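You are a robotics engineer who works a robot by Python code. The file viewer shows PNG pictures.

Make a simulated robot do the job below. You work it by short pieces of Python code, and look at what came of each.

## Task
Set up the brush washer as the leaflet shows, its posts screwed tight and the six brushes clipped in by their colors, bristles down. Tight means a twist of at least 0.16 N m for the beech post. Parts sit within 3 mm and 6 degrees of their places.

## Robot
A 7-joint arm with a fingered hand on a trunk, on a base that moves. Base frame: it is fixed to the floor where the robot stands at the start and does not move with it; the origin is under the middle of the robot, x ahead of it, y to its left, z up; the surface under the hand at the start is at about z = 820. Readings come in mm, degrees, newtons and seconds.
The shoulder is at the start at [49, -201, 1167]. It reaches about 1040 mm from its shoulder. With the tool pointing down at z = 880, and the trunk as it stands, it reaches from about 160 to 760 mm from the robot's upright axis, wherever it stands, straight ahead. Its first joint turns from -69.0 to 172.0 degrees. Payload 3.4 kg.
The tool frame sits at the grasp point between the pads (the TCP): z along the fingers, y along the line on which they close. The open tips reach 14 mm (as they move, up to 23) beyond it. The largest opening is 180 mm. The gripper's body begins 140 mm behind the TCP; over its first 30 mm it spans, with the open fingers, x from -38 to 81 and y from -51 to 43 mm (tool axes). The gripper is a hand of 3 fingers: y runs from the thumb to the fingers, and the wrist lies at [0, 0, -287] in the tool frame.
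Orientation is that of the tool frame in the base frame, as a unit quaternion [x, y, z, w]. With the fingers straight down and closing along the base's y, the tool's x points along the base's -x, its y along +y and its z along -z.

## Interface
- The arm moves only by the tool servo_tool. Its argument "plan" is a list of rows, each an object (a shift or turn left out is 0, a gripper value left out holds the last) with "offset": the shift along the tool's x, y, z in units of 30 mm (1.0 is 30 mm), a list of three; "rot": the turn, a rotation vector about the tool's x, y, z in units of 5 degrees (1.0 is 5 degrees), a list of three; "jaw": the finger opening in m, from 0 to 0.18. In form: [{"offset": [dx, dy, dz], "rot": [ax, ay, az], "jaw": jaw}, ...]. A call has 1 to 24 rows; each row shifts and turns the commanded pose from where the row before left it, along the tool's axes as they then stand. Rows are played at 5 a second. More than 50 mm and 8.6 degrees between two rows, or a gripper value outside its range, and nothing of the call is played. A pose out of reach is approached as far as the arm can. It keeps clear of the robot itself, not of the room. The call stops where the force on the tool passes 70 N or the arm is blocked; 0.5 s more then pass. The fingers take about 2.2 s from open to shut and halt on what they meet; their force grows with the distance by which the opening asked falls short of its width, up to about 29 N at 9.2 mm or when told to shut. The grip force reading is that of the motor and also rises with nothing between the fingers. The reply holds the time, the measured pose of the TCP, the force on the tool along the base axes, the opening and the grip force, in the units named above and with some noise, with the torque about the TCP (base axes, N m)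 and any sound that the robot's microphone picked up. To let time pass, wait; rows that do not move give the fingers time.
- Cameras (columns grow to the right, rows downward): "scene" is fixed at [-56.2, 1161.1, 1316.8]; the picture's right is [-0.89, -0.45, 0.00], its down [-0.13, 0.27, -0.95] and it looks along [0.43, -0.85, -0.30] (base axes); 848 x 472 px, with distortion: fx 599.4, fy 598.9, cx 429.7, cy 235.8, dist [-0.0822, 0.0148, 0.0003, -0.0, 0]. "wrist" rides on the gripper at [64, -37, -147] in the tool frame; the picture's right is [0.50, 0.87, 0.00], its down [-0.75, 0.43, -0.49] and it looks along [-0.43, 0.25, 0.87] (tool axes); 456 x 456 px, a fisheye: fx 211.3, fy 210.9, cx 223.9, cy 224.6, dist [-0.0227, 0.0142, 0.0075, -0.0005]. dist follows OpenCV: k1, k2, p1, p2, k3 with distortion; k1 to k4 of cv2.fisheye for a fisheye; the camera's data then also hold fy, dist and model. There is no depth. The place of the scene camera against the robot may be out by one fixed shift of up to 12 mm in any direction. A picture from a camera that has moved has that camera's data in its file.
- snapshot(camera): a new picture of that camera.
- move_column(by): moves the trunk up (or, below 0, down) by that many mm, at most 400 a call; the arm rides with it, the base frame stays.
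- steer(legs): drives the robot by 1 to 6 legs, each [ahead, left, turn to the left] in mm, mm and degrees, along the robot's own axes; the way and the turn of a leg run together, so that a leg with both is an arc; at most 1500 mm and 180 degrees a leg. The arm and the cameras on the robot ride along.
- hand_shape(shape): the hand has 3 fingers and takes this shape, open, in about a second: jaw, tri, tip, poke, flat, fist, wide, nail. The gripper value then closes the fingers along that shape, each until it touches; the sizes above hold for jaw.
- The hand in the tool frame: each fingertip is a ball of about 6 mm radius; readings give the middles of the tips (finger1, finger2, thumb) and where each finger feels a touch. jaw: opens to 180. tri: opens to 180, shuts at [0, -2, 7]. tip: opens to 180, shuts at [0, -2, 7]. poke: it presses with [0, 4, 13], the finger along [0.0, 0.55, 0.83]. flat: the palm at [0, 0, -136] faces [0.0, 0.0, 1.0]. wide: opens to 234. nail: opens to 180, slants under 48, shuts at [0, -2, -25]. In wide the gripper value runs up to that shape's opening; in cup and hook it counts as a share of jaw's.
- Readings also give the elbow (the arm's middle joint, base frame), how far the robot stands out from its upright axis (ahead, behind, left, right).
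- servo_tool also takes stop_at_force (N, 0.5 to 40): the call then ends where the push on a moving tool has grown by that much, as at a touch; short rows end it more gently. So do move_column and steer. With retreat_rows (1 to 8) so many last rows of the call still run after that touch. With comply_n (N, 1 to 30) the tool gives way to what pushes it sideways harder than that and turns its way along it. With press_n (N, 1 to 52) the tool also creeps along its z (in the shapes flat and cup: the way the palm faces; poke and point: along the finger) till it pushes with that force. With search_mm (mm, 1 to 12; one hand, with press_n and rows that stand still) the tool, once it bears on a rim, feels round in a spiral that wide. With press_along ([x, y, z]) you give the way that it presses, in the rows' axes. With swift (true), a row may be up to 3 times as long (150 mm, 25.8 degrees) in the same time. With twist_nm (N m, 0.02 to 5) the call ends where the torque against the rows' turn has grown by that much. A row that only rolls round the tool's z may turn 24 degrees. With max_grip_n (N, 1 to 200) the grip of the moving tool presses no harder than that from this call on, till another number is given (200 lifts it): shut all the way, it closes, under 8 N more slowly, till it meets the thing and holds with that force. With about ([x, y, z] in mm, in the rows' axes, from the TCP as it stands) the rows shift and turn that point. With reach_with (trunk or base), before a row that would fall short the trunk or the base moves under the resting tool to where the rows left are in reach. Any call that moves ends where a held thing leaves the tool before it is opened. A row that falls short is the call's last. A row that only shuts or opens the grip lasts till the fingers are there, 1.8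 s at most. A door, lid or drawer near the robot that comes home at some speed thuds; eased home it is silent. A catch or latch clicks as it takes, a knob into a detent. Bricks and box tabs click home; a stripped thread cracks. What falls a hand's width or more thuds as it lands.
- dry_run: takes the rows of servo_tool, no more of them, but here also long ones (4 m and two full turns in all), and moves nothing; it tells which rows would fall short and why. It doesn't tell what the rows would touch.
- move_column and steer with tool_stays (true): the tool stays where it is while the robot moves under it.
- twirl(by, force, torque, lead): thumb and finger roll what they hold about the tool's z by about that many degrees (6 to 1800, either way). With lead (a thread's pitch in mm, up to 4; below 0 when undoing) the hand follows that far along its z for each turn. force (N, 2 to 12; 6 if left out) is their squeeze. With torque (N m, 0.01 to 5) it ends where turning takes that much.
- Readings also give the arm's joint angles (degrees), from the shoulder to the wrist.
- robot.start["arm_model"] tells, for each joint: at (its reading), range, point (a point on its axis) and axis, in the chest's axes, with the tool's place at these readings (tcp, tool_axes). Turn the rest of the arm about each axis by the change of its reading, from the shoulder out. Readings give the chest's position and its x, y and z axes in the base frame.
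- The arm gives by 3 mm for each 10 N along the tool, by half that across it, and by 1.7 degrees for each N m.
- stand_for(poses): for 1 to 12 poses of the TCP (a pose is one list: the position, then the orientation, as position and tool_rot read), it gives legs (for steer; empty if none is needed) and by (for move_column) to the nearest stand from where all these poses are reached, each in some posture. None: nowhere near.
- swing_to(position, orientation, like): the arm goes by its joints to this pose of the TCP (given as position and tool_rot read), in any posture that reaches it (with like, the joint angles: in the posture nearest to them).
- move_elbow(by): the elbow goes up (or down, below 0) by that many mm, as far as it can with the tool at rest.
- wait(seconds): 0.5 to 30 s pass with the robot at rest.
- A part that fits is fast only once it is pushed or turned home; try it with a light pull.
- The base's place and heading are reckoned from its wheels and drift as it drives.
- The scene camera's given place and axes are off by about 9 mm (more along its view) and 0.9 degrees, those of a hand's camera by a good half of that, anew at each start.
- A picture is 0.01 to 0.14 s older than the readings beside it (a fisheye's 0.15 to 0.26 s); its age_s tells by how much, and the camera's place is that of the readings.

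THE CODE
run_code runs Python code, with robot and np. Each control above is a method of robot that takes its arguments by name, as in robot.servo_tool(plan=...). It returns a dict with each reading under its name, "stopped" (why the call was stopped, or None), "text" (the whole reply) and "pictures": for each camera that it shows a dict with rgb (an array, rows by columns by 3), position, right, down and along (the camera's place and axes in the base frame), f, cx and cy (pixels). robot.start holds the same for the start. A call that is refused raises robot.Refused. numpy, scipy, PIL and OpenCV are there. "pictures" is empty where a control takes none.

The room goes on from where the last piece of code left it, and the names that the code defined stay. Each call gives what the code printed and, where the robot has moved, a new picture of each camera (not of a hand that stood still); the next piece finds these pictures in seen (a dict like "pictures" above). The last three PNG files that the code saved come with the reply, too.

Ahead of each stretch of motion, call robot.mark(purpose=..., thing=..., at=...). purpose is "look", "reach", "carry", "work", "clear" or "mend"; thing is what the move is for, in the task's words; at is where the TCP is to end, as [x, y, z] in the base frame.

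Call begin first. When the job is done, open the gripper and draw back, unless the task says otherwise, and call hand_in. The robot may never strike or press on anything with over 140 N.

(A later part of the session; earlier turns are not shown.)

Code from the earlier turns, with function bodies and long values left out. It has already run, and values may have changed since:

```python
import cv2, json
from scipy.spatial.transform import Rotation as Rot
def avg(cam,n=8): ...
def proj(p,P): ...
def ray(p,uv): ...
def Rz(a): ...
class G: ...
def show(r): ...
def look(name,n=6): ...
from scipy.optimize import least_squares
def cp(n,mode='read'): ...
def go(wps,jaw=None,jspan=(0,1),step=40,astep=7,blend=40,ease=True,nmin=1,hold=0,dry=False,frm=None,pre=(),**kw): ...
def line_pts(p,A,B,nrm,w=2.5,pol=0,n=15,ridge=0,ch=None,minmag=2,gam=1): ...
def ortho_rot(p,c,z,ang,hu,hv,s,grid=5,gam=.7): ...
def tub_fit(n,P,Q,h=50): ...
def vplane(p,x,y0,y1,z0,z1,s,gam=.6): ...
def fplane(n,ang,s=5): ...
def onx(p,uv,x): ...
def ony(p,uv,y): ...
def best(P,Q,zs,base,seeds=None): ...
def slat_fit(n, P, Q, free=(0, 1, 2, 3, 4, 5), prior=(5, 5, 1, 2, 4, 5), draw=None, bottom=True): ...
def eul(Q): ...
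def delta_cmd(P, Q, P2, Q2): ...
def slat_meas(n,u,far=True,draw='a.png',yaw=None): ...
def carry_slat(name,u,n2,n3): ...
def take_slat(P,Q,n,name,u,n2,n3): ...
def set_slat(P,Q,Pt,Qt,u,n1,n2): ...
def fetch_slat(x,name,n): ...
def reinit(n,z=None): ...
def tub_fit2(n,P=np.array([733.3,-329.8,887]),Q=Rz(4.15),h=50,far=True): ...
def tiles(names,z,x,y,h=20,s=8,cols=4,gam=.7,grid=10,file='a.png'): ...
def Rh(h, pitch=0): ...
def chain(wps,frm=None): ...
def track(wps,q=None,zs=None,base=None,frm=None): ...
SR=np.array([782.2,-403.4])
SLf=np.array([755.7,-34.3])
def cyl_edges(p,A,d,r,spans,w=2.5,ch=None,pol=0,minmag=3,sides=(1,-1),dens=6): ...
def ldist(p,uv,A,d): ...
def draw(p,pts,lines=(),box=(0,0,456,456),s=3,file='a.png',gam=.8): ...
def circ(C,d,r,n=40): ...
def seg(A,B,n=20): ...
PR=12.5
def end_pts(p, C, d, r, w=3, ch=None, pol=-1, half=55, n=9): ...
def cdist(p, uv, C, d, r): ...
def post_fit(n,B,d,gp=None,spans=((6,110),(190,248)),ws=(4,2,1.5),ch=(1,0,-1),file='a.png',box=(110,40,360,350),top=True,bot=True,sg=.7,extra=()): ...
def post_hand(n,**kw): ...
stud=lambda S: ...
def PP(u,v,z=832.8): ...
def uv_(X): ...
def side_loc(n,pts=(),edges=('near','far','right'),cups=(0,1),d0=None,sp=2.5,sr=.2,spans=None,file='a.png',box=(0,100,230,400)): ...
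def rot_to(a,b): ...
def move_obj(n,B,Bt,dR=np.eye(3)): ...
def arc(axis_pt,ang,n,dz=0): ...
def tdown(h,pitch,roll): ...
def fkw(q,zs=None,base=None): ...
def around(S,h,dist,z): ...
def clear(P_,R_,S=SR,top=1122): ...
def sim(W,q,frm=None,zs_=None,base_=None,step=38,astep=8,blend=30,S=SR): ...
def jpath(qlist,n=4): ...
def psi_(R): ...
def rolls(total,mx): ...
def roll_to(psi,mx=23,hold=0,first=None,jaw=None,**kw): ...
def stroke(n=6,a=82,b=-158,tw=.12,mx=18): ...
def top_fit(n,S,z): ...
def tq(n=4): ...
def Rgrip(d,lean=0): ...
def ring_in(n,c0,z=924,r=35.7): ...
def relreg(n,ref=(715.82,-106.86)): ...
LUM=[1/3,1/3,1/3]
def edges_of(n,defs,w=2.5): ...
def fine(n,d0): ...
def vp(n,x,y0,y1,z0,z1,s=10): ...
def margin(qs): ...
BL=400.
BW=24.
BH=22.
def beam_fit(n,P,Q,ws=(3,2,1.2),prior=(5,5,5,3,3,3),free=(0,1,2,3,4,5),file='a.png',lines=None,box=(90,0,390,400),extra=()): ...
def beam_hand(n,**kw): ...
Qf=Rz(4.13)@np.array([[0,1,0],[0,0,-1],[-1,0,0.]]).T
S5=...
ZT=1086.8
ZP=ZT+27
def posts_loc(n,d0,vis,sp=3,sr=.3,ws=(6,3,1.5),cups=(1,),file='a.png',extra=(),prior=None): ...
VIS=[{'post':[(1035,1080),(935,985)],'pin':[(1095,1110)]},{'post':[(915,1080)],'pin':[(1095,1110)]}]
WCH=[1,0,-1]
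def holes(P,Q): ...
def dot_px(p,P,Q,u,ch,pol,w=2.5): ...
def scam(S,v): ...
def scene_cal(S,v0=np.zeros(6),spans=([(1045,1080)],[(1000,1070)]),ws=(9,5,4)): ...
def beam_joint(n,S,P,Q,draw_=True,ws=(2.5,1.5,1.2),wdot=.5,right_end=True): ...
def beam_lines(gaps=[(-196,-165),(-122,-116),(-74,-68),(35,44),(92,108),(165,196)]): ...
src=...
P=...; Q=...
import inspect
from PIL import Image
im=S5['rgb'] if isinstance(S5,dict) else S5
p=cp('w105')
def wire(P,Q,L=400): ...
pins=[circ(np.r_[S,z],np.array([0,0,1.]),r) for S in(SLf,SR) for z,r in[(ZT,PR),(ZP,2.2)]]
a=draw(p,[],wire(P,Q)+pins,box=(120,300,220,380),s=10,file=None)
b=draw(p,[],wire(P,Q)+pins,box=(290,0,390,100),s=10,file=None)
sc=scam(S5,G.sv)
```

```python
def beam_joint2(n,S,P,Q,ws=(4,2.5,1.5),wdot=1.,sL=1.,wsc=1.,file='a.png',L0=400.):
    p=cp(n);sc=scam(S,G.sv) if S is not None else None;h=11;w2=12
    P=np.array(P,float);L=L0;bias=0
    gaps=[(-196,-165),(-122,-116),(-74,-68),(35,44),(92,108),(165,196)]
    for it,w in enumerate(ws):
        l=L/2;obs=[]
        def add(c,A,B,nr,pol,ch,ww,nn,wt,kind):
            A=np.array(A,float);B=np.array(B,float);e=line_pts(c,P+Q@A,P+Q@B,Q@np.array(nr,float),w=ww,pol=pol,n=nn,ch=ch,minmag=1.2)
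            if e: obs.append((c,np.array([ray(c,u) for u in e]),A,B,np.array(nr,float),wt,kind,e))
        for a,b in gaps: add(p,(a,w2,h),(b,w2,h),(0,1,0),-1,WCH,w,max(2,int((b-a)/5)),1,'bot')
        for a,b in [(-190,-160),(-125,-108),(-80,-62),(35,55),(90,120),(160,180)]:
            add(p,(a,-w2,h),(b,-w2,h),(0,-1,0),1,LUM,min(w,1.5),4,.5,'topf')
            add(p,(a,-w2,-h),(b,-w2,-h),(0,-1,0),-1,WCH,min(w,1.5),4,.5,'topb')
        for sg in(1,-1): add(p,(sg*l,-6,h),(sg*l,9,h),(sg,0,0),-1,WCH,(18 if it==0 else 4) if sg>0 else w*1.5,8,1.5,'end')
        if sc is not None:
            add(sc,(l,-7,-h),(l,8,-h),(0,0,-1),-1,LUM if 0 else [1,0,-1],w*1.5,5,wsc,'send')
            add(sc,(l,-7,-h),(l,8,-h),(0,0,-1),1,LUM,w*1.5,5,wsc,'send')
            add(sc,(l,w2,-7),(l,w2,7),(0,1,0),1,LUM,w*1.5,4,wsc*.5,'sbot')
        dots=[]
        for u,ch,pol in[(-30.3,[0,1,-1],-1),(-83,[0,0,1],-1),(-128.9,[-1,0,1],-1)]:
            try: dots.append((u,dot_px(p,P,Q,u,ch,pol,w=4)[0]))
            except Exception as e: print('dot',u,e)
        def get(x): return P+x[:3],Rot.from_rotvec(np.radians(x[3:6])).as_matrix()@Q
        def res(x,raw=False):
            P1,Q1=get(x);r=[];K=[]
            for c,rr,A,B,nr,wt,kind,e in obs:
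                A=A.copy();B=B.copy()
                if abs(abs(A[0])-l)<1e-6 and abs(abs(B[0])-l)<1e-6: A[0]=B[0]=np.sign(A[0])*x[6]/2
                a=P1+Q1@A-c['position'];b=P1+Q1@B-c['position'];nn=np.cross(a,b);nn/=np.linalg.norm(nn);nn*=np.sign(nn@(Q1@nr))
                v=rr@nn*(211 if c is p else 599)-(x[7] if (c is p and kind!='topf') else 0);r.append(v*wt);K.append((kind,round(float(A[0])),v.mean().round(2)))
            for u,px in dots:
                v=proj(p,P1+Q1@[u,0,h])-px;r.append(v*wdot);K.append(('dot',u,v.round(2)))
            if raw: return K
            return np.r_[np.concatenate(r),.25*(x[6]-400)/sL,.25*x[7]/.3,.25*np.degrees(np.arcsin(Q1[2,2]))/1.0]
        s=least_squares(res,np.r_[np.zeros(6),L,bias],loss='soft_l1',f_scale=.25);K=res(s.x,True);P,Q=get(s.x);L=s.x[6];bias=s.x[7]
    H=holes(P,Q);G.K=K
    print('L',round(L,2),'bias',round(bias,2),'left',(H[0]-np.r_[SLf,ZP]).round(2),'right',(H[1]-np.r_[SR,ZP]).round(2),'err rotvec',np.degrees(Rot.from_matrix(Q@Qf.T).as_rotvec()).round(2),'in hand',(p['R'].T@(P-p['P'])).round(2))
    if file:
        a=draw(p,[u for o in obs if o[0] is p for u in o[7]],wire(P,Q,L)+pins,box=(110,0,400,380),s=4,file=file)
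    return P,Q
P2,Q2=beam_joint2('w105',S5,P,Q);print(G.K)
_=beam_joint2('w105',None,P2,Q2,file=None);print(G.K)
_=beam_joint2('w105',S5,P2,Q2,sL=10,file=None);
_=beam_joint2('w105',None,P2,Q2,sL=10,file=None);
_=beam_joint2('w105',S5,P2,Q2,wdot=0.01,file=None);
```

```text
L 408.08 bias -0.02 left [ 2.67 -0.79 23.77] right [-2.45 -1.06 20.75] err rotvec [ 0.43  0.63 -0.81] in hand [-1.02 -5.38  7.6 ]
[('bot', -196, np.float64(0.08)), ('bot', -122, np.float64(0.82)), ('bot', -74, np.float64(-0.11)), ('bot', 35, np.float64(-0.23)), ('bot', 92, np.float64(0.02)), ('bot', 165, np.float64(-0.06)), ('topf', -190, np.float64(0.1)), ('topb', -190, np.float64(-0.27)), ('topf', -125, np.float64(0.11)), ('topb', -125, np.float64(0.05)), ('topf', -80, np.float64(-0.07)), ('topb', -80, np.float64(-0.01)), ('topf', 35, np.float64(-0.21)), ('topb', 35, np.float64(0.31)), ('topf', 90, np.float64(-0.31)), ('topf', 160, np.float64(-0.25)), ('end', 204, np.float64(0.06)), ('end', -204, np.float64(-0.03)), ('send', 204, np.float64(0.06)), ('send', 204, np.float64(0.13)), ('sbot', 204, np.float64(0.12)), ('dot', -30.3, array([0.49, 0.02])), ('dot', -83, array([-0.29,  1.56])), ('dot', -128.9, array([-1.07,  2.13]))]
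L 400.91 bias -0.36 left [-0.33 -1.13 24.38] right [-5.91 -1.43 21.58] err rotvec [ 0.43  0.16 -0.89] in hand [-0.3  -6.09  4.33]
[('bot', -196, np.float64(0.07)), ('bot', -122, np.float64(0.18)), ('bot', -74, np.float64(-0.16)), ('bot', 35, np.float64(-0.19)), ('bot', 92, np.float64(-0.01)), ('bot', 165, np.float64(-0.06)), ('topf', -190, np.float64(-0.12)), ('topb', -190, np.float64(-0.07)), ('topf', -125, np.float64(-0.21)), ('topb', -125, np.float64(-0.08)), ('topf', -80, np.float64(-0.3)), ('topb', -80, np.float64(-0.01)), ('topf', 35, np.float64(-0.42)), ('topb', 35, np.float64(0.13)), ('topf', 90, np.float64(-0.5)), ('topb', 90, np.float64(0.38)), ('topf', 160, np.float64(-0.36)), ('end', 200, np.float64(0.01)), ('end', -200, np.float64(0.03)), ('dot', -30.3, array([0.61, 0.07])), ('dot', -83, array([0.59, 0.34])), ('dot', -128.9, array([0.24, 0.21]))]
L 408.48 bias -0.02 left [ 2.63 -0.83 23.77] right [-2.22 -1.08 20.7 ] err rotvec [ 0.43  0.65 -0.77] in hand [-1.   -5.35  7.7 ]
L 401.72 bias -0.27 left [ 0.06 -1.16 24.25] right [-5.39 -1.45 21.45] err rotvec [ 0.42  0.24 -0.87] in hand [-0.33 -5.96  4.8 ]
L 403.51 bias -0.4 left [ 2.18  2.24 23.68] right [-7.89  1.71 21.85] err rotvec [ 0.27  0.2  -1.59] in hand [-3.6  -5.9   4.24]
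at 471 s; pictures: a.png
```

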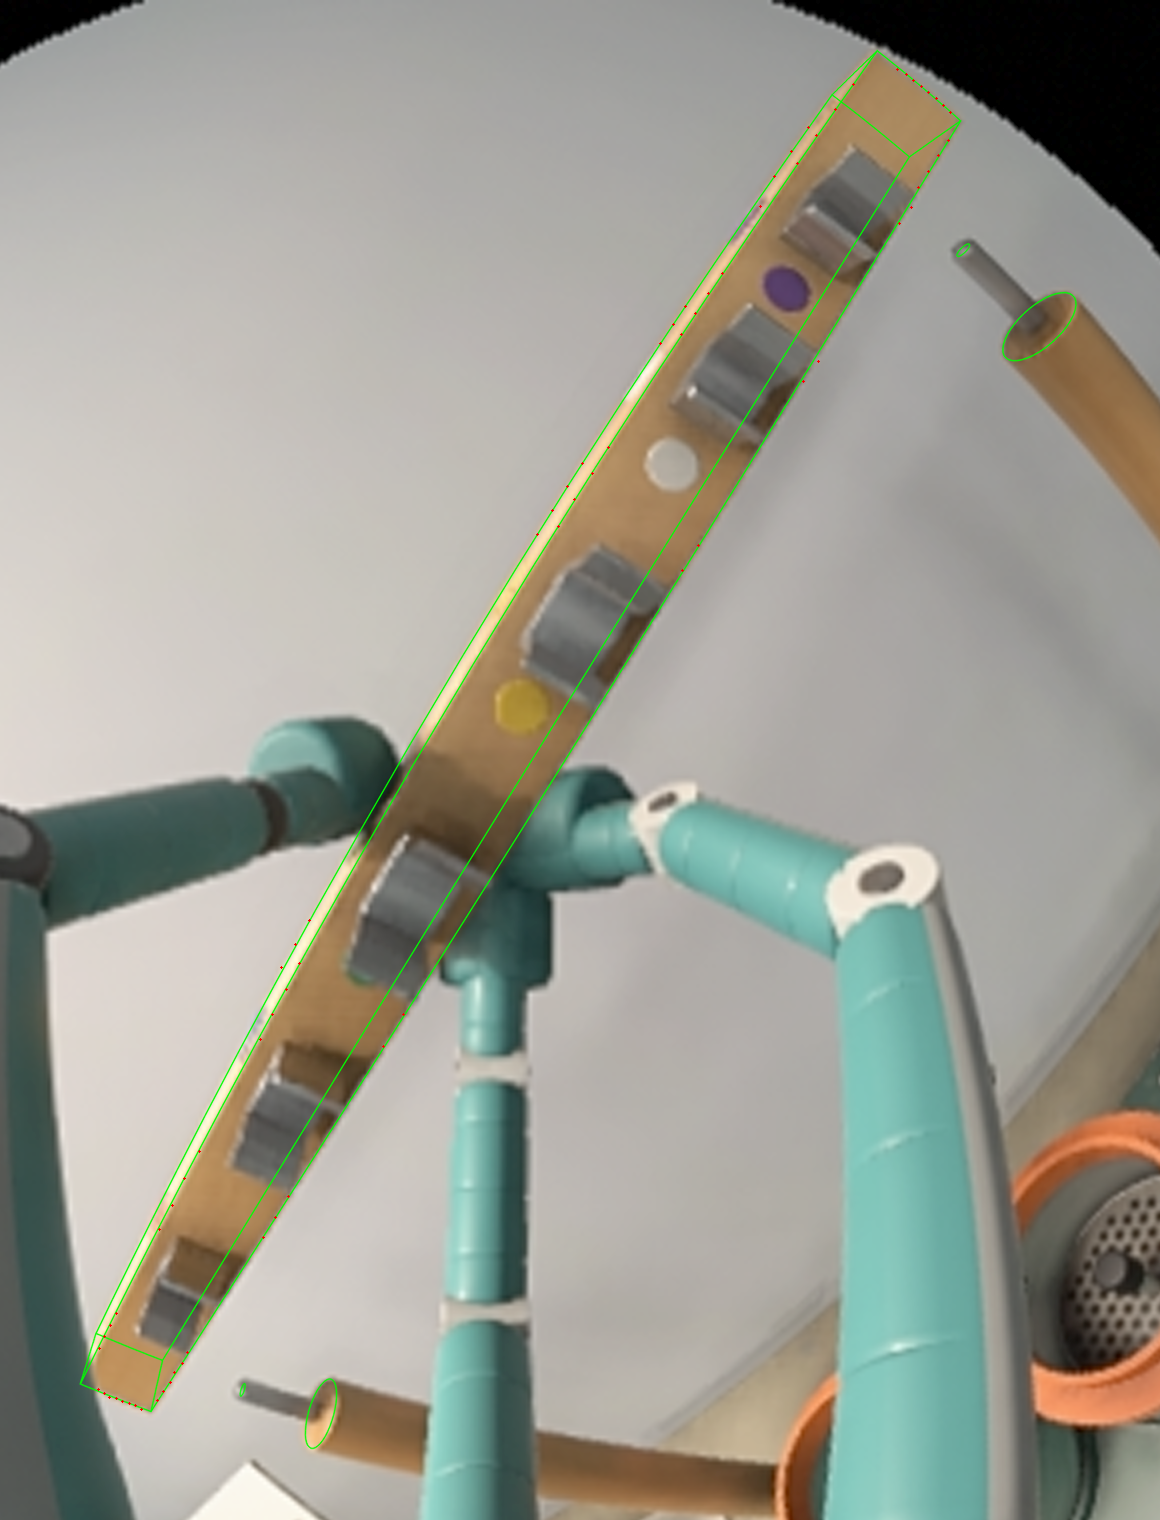

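```python
for n in ['w100','w101','w102','w103','w104','w105']:
    if n in G.pics:
        p=cp(n);print(n,p['P'].round(1),p['position'].round(1),eul(p['R']),G.D.get(n))
ims=[cv2.resize(G.pics[n]['rgb'],None,fx=1.5,fy=1.5,interpolation=cv2.INTER_CUBIC) for n in ['w101','w102','w103','w104']]
Image.fromarray(np.vstack([np.hstack(ims[:2]),np.hstack(ims[2:])]).astype(np.uint8)).save('a.png')
print(G.D0)
print([(k,np.round(v,2)) for k,v in list(G.D.items())[-25:]])
```

```text
w100 [ 752.6  -37.9 1078.8] [ 754.6   35.2 1225.4] [ 1.7976e+02 -1.1000e-01  5.7440e+01] None
w101 [412.8 228.5 901.2] [ 448.9  191.9 1056.7] [-179.73  -10.06  -90.51] None
w102 [409.2 223.8 844.2] [446.  186.7 999.4] [-179.86   -9.78  -89.94] None
w103 [410.3 227.4 842.2] [446.9 190.3 997.5] [-179.78   -9.79  -89.98] None
w104 [412.8 225.8 895. ] [ 449.5  188.7 1050.2] [-179.85   -9.79  -89.92] None
w105 [ 761.5 -220.1 1142.7] [ 609.  -266.4 1180.5] [-90.07  -0.48 -96.26] [1.58488748 6.72272917 1.04153365 0.03433255 0.09600407 0.2920054 ]
[ 4.5  8.  -0.5  0.   0.   0. ]
[('w60', array([ 1.35,  0.53, -0.5 ,  0.02, -0.02,  0.15])), ('w61', array([ 1.41, -0.15, -0.73,  0.02, -0.01,  0.1 ])), ('w64', array([ 1.49,  0.53,  0.07,  0.04, -0.03,  0.12])), ('w65', array([ 1.01,  0.21,  1.36,  0.09, -0.06, -0.  ])), ('w66', array([ 0.88,  0.54, -0.54,  0.06,  0.02,  0.09])), ('w71', array([-0.04,  1.35,  2.6 ,  0.19, -0.18,  0.23])), ('w72', array([ 0.94,  1.93,  0.81,  0.18, -0.32,  0.23])), ('w73', array([ 0.96,  3.59, -0.69,  0.08, -0.24,  0.12])), ('w74', array([ 0.77,  3.3 , -0.97,  0.07, -0.17,  0.17])), ('w75', array([ 1.23,  1.69, -0.23,  0.01, -0.03, -0.02])), ('w76', array([ 1.23,  3.71, -2.36,  0.16, -0.13, -0.11])), ('w77', array([ 0.31,  1.4 ,  0.73,  0.06, -0.  ,  0.1 ])), ('w78', array([ 0.87,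 -0.07,  0.82, -0.06, -0.05,  0.11])), ('w79', array([ 0.92,  1.07,  0.5 , -0.02, -0.09,  0.08])), ('w81', array([ 0.45,  1.21,  0.83, -0.05, -0.06,  0.16])), ('w86', array([-1.7 ,  2.74,  0.4 ,  0.04,  0.02, -0.02])), ('w92', array([ 4.92,  8.53, -1.35, -0.09,  0.19,  0.11])), ('w93', array([ 3.28,  8.49,  0.01, -0.11,  0.18,  0.04])), ('w94', array([ 4.97,  7.45,  0.14, -0.11,  0.18, -0.02])), ('w95', array([ 3.61,  7.81, -0.56, -0.07,  0.21, -0.18])), ('w96', array([ 3.48,  9.23, -1.02, -0.11,  0.2 , -0.15])), ('w97', array([ 4.53,  7.43, -0.33, -0.12,  0.27, -0.03])), ('w98', array([ 3.86,  8.09, -0.15, -0.02,  0.24, -0.04])), ('w99', array([ 1.56,  6.55,  0.49, -0.03,  0.06,  0.01])), ('w105', array([1.58, 6.72, 1.04, 0.03, 0.1 , 0.29]))]
at 471 s; pictures: a.png
```

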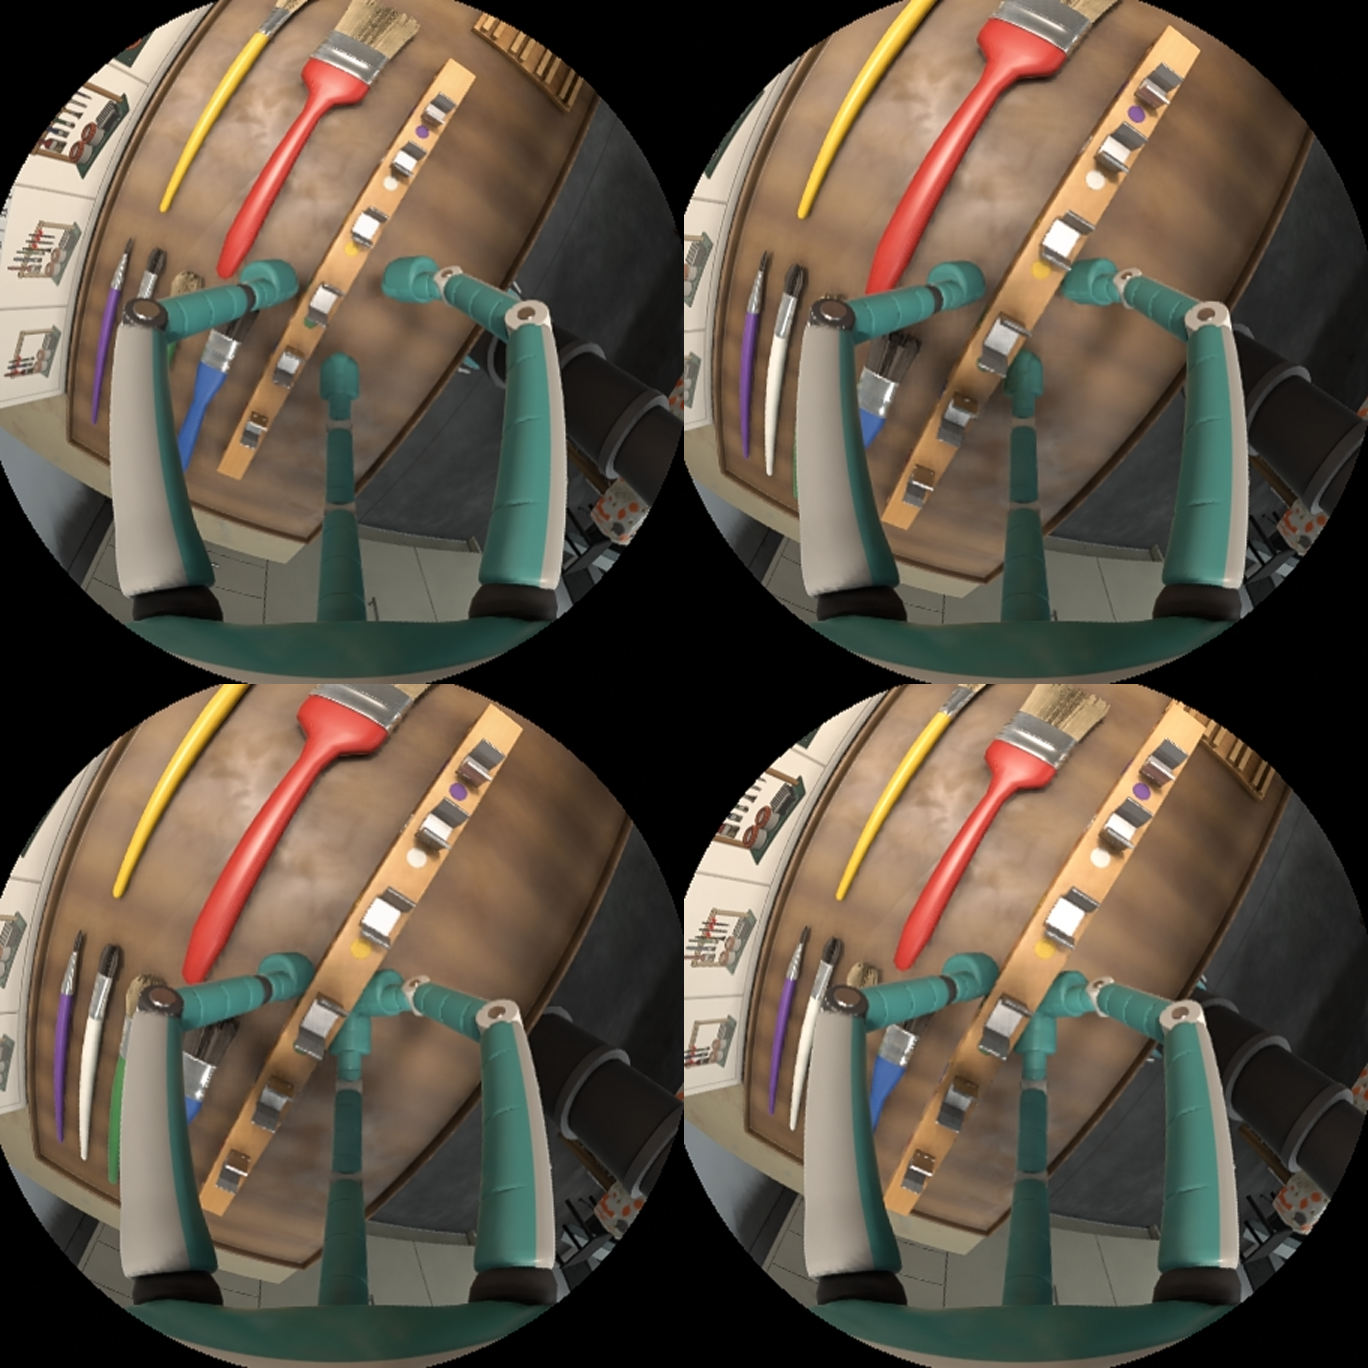

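```python
def beam_corr(n,HL,HR,tL,tR,Qc=None,roll=0):
    # HL,HR present offsets of holes from pin tops; tL,tR wanted
    a0=np.r_[SLf,ZP]+HL;b0=np.r_[SR,ZP]+HR;a1=np.r_[SLf,ZP]+tL;b1=np.r_[SR,ZP]+tR
    u=(a0-b0)/np.linalg.norm(a0-b0);v=(a1-b1)/np.linalg.norm(a1-b1);ax=np.cross(u,v)
    dR=Rot.from_rotvec(ax).as_matrix()
    dR=Rot.from_rotvec(v*np.radians(roll)).as_matrix()@dR
    print('turn',np.degrees(Rot.from_matrix(dR).as_rotvec()).round(2))
    return move_obj(n,(a0+b0)/2,(a1+b1)/2,dR)
t,R=beam_corr('w105',np.array([1.1,1.0,24.]),np.array([-7.8,.6,21.6]),np.array([0,0,3.]),np.array([0,0,8.]))
print(t-G.cmd[0])
robot.mark(purpose='carry',thing='beam',at=[float(x) for x in t-[0,0,32]])
r=go([(t,R)],step=8,hold=2,stop_at_force=5);show(r)
look('w106',10);S6=avg('scene',12)
posts_loc('w106',G.D['w105'],VIS,prior=[3,7.5,0,-.05,.15,0],file=None)
p=cp('w106');p5=cp('w105');Pw,Qw=beam_joint2('w105',None,P2,Q2,file=None)
G.bP=p5['R'].T@(Pw-p5['P']);G.bQ=p5['R'].T@Qw
P,Q=beam_joint2('w106',None,p['P']+p['R']@G.bP,p['R']@G.bQ,ws=(2.5,1.5,1.5))
c=draw(scam(S6,G.sv),[],wire(P,Q)+pins,box=(330,100,440,165),s=12,file='b.png')
```

```text
turn [-1.14 -0.06  1.38]
[  3.39219688  -0.77565499 -17.2638823 ]
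t 472.3 p [ 764.4 -228.3 1123.3] z [ 0.996 -0.085  0.002] y [-0.    -0.027 -1.   ] F [-0.4, -0.5, -2.1] T [0.04, 0.01, 0.01] open 27.0 gf 20.6 stop None
   q [56.1, 69.5, -85.1, 94.9, -49.3, -41.4, -50.0] tips [[4.5, 10.0, 3.2], [-4.7, 9.8, 3.1], [0.2, -21.9, 5.6]] {'mean force': [-0.17, -0.17, -2.14], 'touch': [[1.6, 7.1, 3.0], [-1.6, 6.3, 4.6], [-0.2, -17.9, 5.6]]}
   err [-1.  -1.7  0.8] [ 0.09  0.12 -0.38]
t 472.3 p [ 764.4 -228.3 1123.3] z [ 0.996 -0.085  0.002] y [-0.    -0.027 -1.   ] F [-0.4, -0.5, -2.1] T [0.04, 0.01, 0.01] open 27.0 gf 20.6 stop None
   q [56.1, 69.5, -85.1, 94.9, -49.3, -41.4, -50.0] tips [[4.5, 10.0, 3.2], [-4.7, 9.8, 3.1], [0.2, -21.9, 5.6]] {'mean force': [-0.17, -0.17, -2.14], 'touch': [[1.6, 7.1, 3.0], [-1.6, 6.3, 4.6], [-0.2, -17.9, 5.6]]}
w106 [ 764.6 -228.1 1122.5]
w106 D [ 4.71  7.13  1.02 -0.2  -0.01  0.13] 68 22 12 med 0.16
L 400.91 bias -0.36 left [-0.33 -1.13 24.38] right [-5.91 -1.43 21.58] err rotvec [ 0.43  0.16 -0.89] in hand [-0.3  -6.09  4.33]
L 400.64 bias -0.33 left [ 2.21 -2.46  2.14] right [ 7.27 -1.98  6.98] err rotvec [-0.77  0.25  0.76] in hand [-0.29 -6.03  4.4 ]
at 472 s; pictures: scene, wrist, a.png, b.png
```

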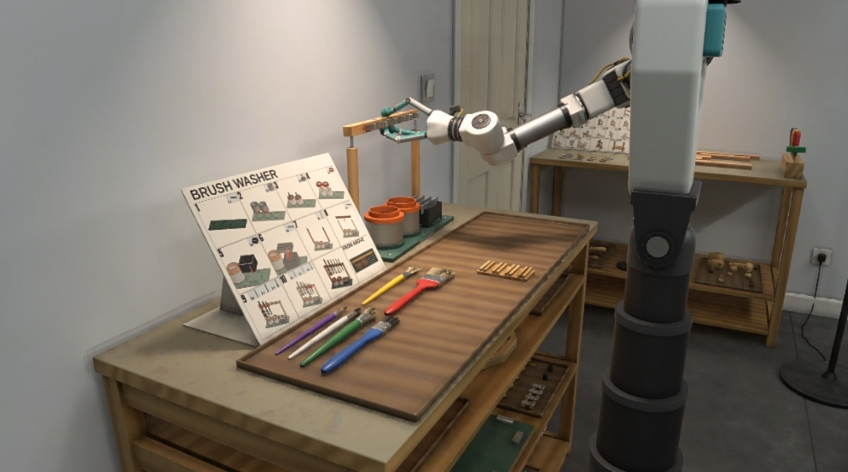

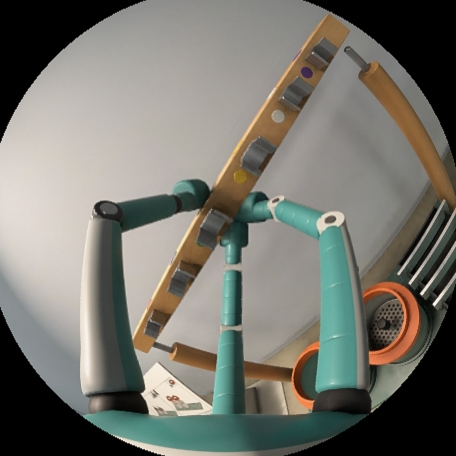

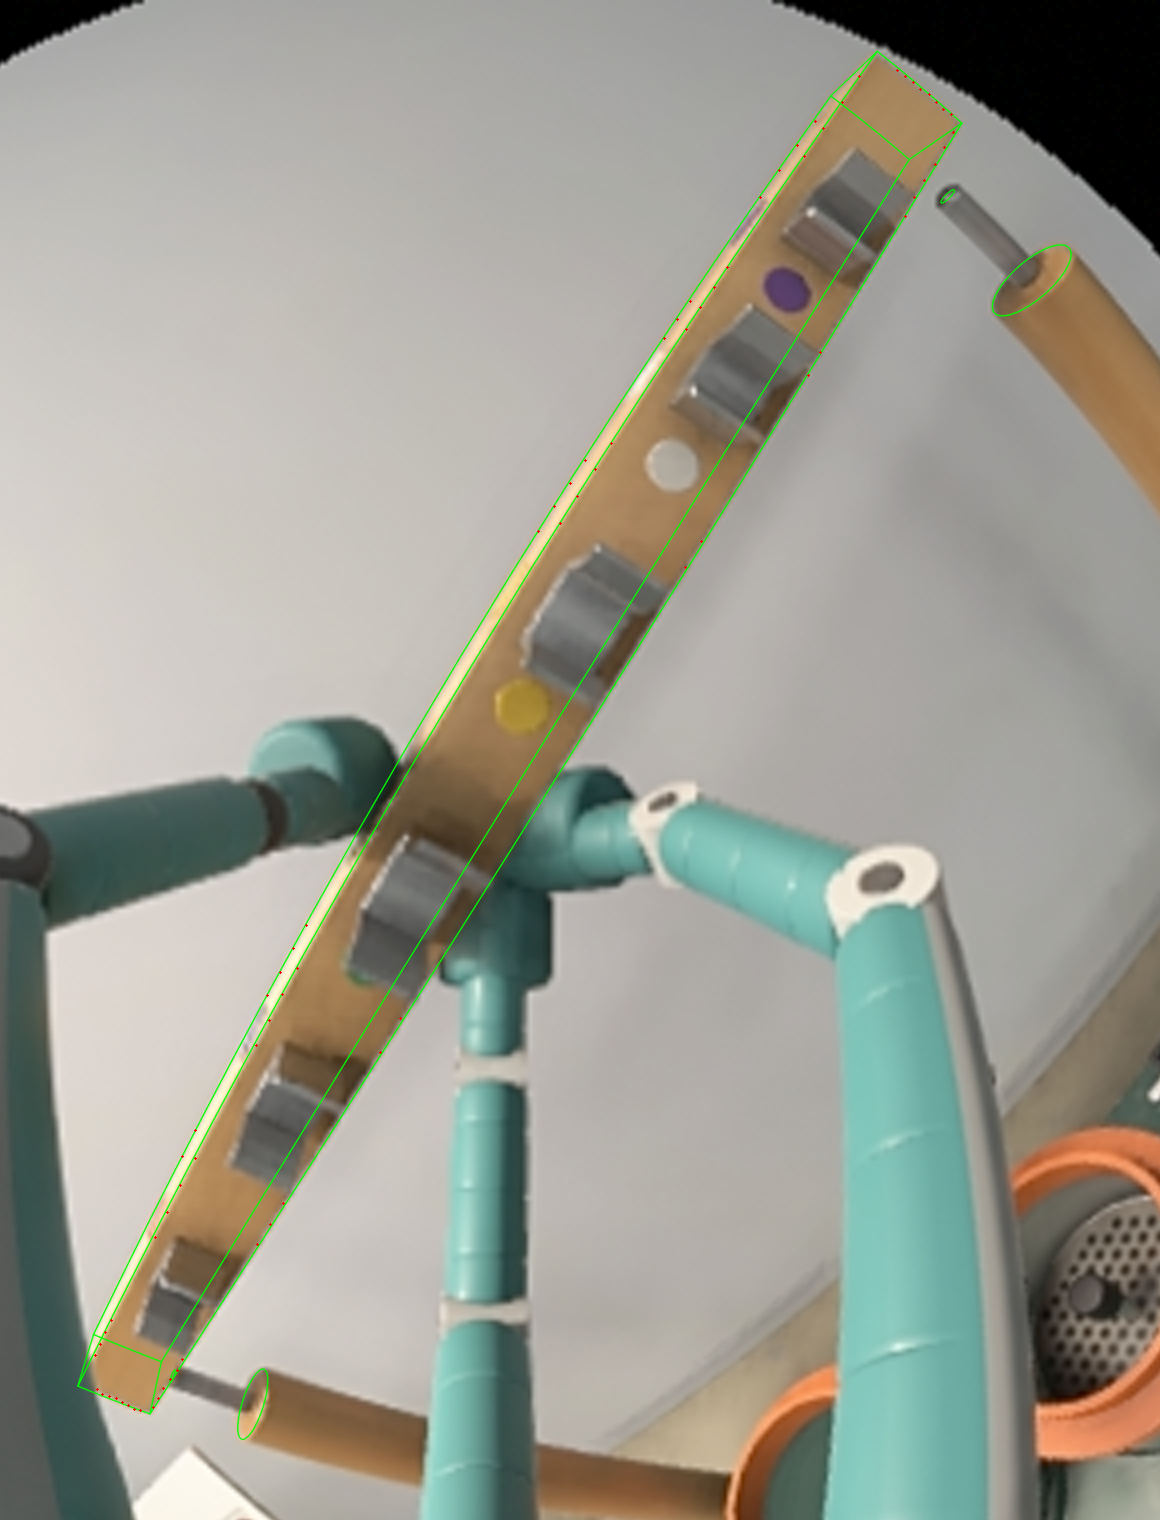

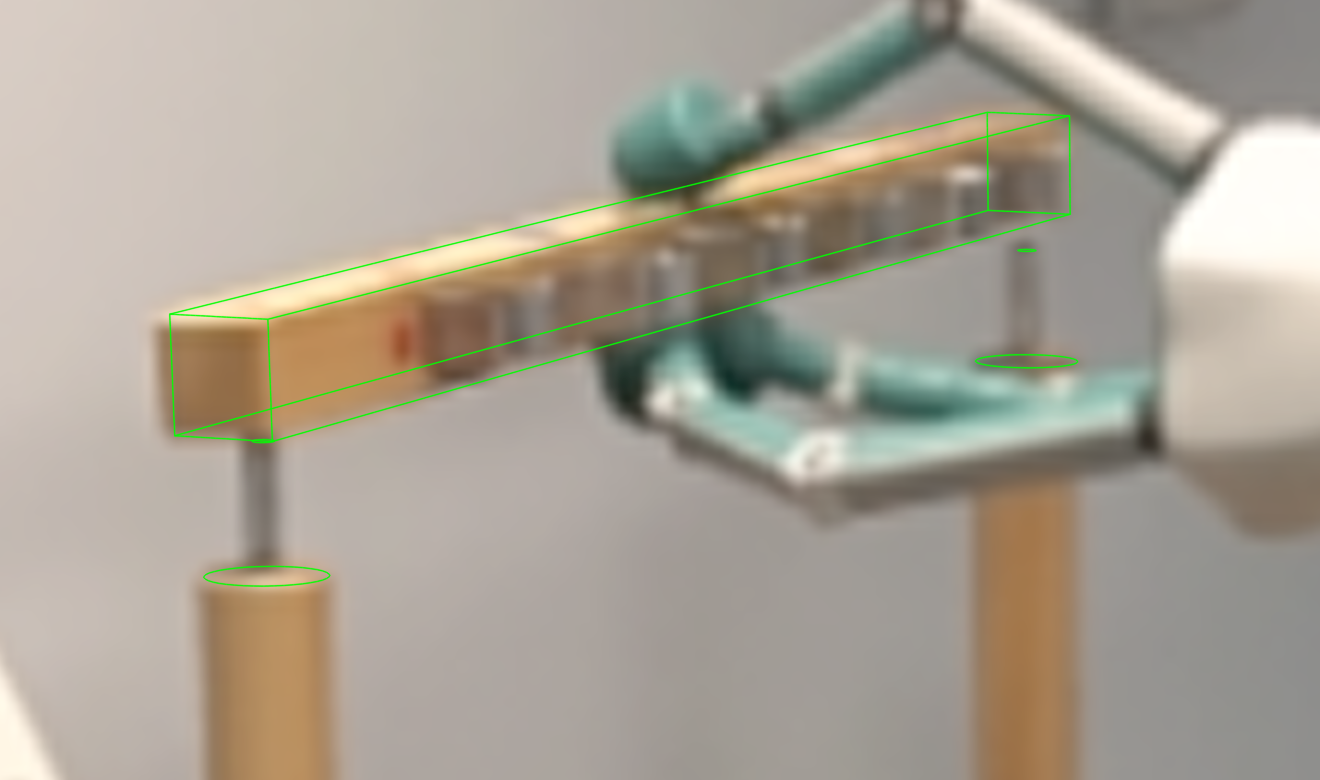

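```python
print(VIS)
ims=[]
for n in ['w105','w106']:
    posts_loc(n,G.D[n],VIS,prior=[3.5,7.8,0,-.08,.18,0],sp=2,file=None)
    q=cp(n);print(q['position'].round(2),q['P'].round(2),G.pics[n]['tp'])
    Z=np.array([0,0,1.]);L=[]
    for S in (SLf,SR):
        v=np.r_[S,0]-q['position'];v[2]=0;v/=np.linalg.norm(v);e=np.cross(Z,v)
        for sg in(1,-1): L+=[seg(np.r_[S,950]+sg*PR*e,np.r_[S,ZT]+sg*PR*e),seg(np.r_[S,ZT]+sg*3.5*e,np.r_[S,ZP]+sg*3.5*e)]
    a=draw(q,G.pts,G.lns+L,box=(140,320,320,400),s=7,file=None);b=draw(q,G.pts,G.lns+L,box=(330,35,456,215),s=5,file=None)
    ims.append((a,b))
Image.fromarray(np.vstack([i[0] for i in ims])).save('a.png');Image.fromarray(np.hstack([i[1] for i in ims])).save('b.png')
```

```text
[{'post': [(1035, 1080), (935, 985)], 'pin': [(1095, 1110)]}, {'post': [(915, 1080)], 'pin': [(1095, 1110)]}]
w105 D [1.68 6.74 1.01 0.03 0.14 0.29] 66 29 12 med 0.16
[ 609.15 -266.37 1180.57] [ 761.61 -220.08 1142.67] [ 759.8 -226.1 1141.6]
w106 D [ 4.73  7.18  1.02 -0.21 -0.01  0.12] 68 23 12 med 0.14
[ 618.06 -270.36 1163.02] [ 769.35 -220.97 1124.34] [ 764.4 -228.3 1123.3]
at 472 s; pictures: a.png, b.png
```

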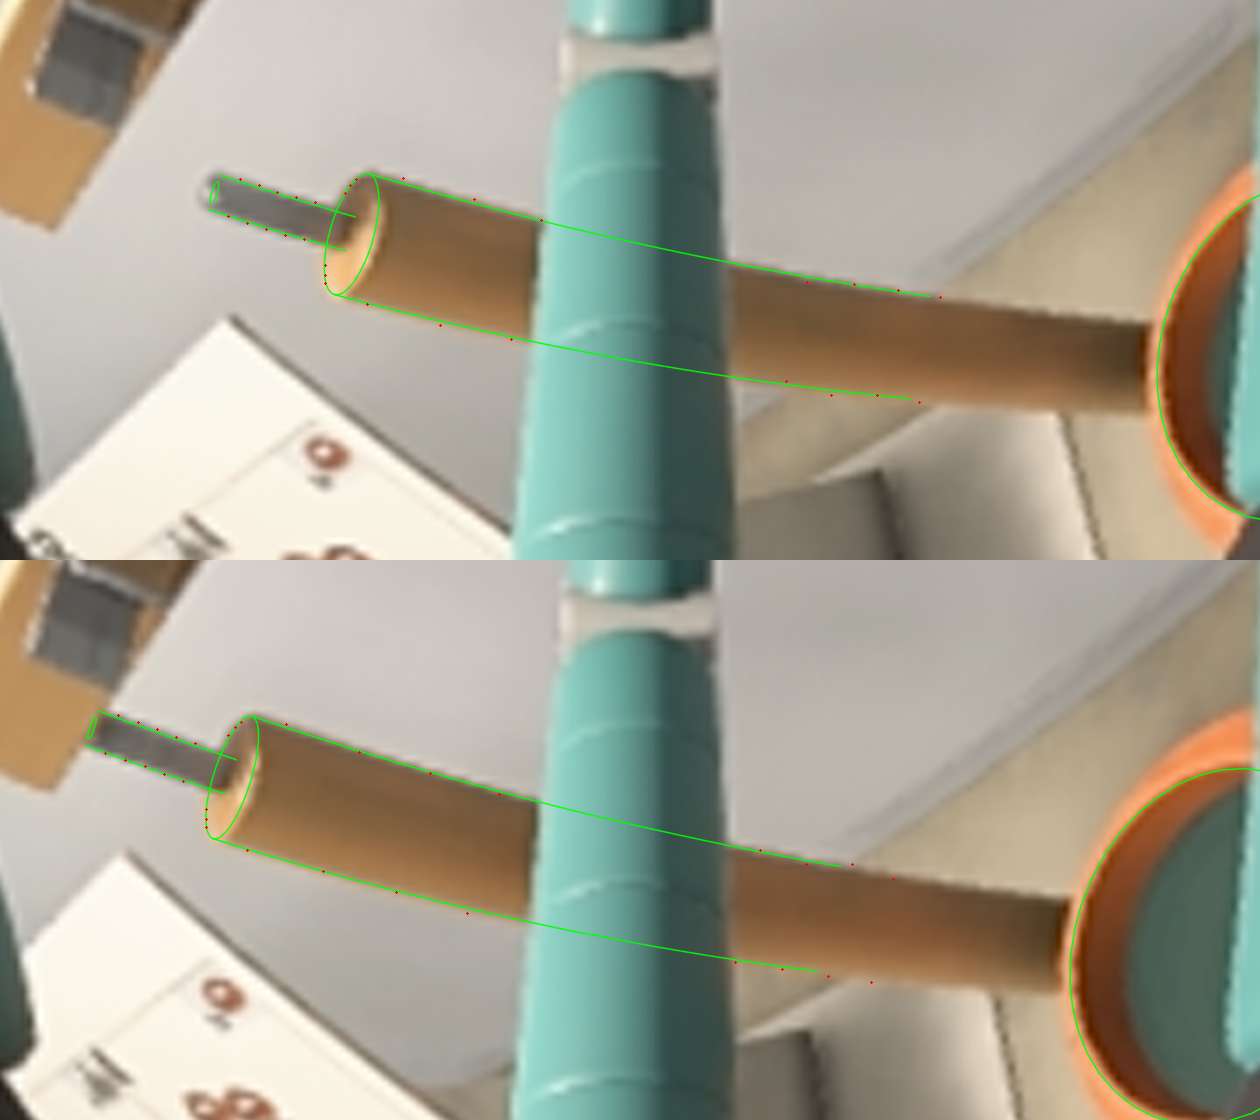

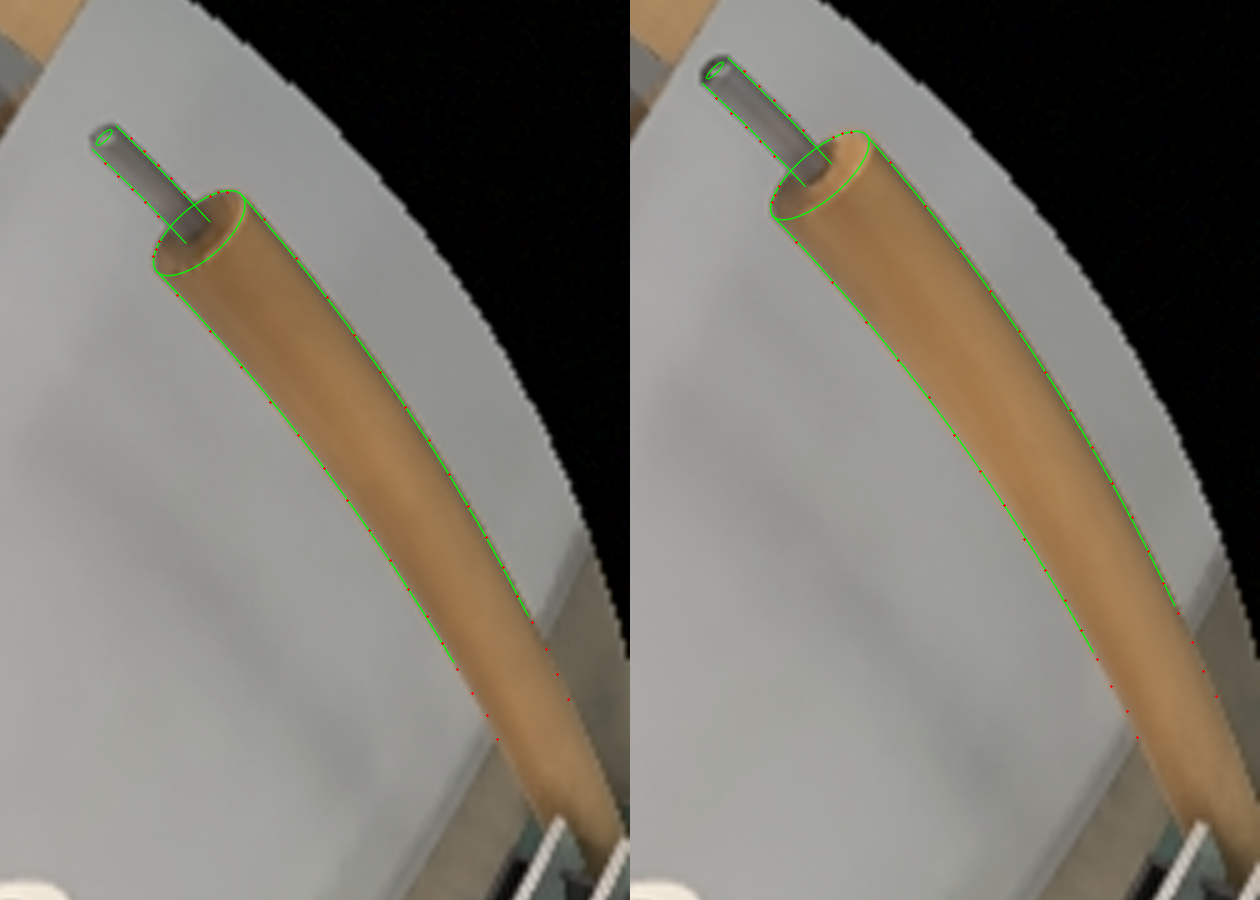

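```python
t,R=beam_corr('w106',np.array([2.7,-1.6,2.1]),np.array([6.2,-1.1,7.]),np.array([0,0,2.]),np.array([0,0,7.]))
print(t-G.cmd[0])
r=go([(t,R)],step=4,hold=4,stop_at_force=4);
def beam_look(n,n0,ws=(2.5,1.5,1.5)):
    global P,Q,S6
    look(n,10);S6=avg('scene',12)
    posts_loc(n,G.D[n0],VIS,prior=[4,7.5,0.5,-.1,.1,0.05],file=None)
    p=cp(n)
    P,Q=beam_joint2(n,None,p['P']+p['R']@G.bP,p['R']@G.bQ,ws=ws,file=None)
    G.bP=p['R'].T@(P-p['P']);G.bQ=p['R'].T@Q
    a=draw(p,[],wire(P,Q)+pins,box=(120,310,220,380),s=7,file=None)
    b=draw(p,[],wire(P,Q)+pins,box=(300,0,400,100),s=7,file=None)
    Image.fromarray(np.vstack([a,b])).save('a.png')
    c=draw(scam(S6,G.sv),[],wire(P,Q)+pins,box=(330,100,440,165),s=12,file='b.png')
beam_look('w107','w106')
```

```text
turn [-0.01 -0.01 -0.55]
[-4.45806492  1.39012112 -0.05040681]
t 473.9 p [ 760.1 -226.4 1124.1] z [ 0.995 -0.096  0.003] y [ 0.001 -0.024 -1.   ] F [-0.2, -0.7, -1.9] T [-0.03, 0.02, -0.03] open 27.2 gf 20.0 stop None
   q [55.8, 69.8, -85.2, 96.1, -48.3, -42.6, -51.1] tips [[4.5, 10.0, 3.2], [-4.7, 9.8, 3.1], [0.2, -21.9, 5.6]] {'mean force': [-0.19, -0.05, -1.83], 'touch': [[3.3, 7.6, 4.2], None, [-0.2, -17.5, 6.0]]}
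   err [-0.8 -1.2  1.7] [ 0.28  0.06 -0.47]
w107 [ 759.7 -227.4 1123.3]
w107 D [ 4.01  6.8   0.13 -0.18  0.13  0.16] 66 22 12 med 0.15
L 400.47 bias -0.32 left [-1.41 -1.56  1.17] right [ 0.2  -1.33  7.98] err rotvec [-1.1   0.55  0.22] in hand [-0.22 -6.11  4.4 ]
at 474 s; pictures: scene, wrist, a.png, b.png
```

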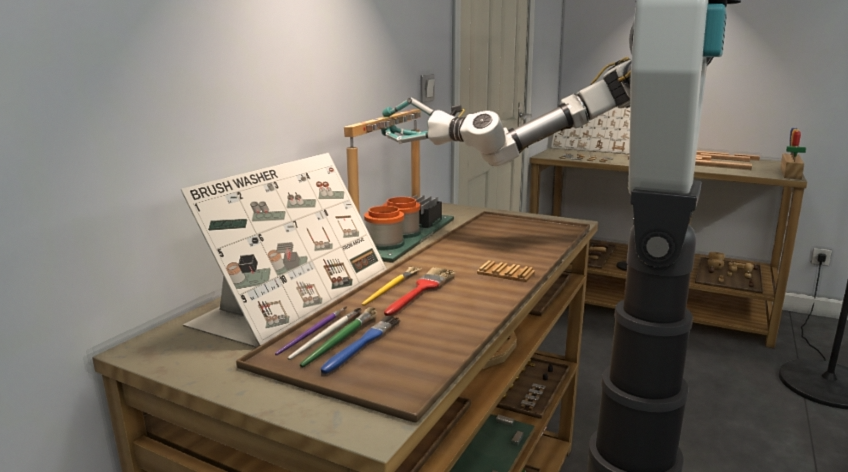

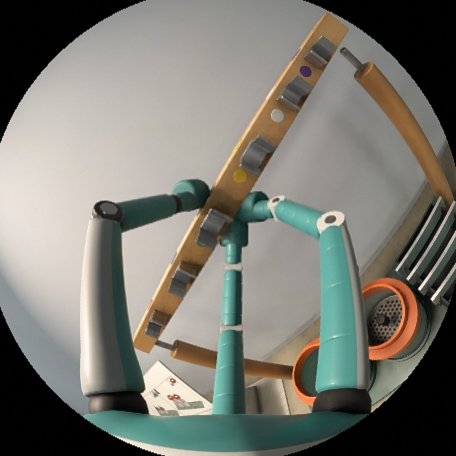

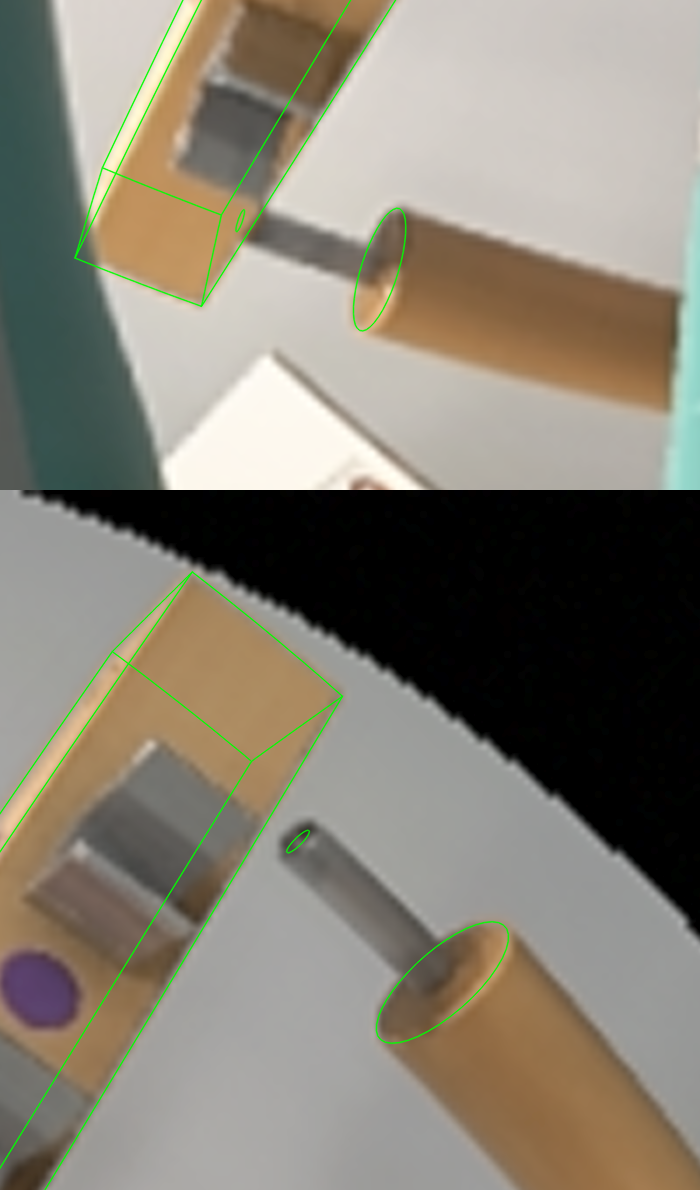

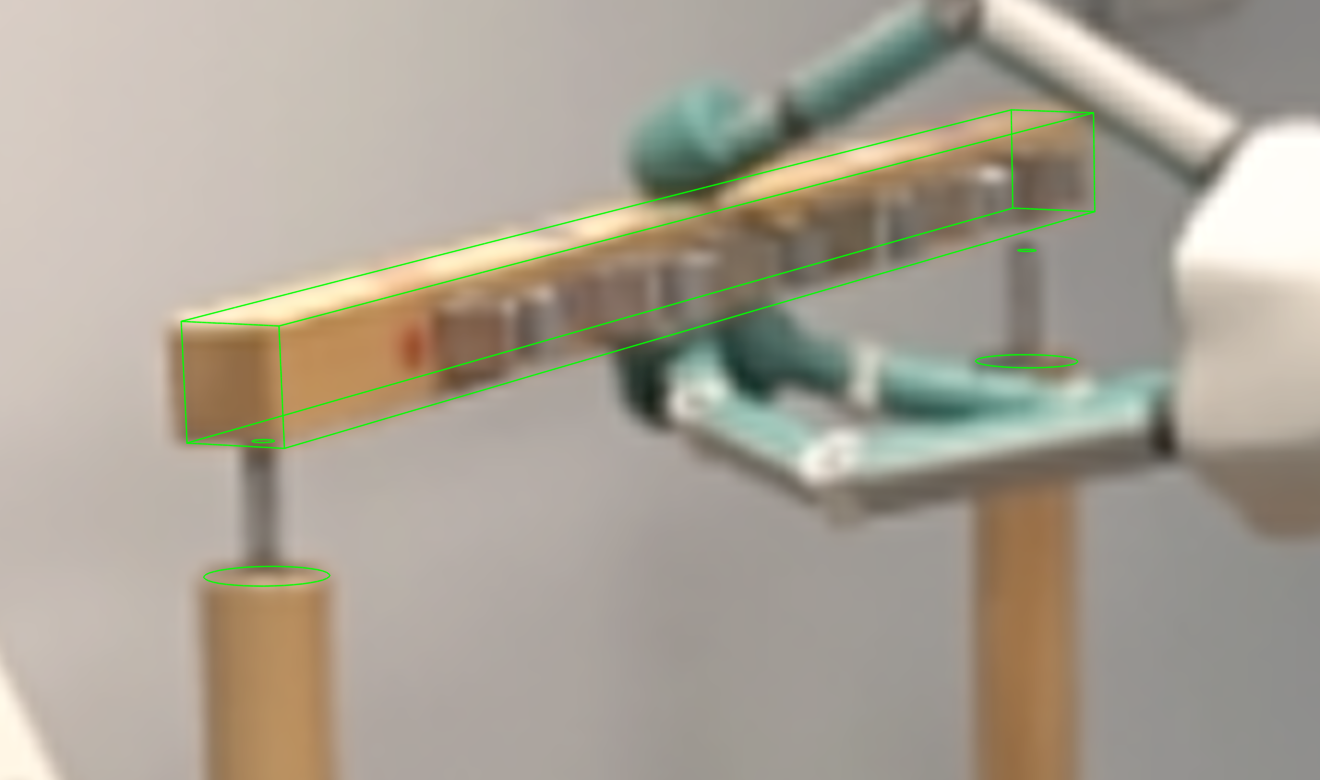

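```python
t=G.cmd[0]+[.9,.9,-6];R=G.cmd[1]
r=go([(t,R)],step=2,hold=3,stop_at_force=3);
beam_look('w108','w107',ws=(4,2.5,1.5))
```

```text
t 475.7 p [ 760.3 -226.2 1117.6] z [ 0.995 -0.096  0.003] y [ 0.001 -0.024 -1.   ] F [0.1, 0.3, -2.5] T [0.01, 0.0, -0.02] open 27.2 gf 19.4 stop None
   q [55.4, 69.4, -85.2, 95.5, -48.9, -42.8, -50.5] tips [[4.5, 10.0, 3.2], [-4.7, 9.8, 3.1], [0.2, -21.9, 5.6]] {'mean force': [-0.15, -0.15, -1.78], 'touch': [[2.3, 7.9, 4.0], None, [0.8, -18.1, 5.3]]}
   err [-1.5 -1.9  1.2] [ 0.28  0.06 -0.47]
w108 [ 759.9 -227.6 1117.2]
w108 D [ 4.31  7.75  0.63 -0.14  0.07  0.15] 65 23 10 med 0.13
L 400.43 bias -0.28 left [-1.1  -0.69 -5.1 ] right [ 0.83 -0.43  1.93] err rotvec [-1.14  0.63  0.27] in hand [-0.18 -5.77  4.42]
at 476 s; pictures: scene, wrist, a.png, b.png
```

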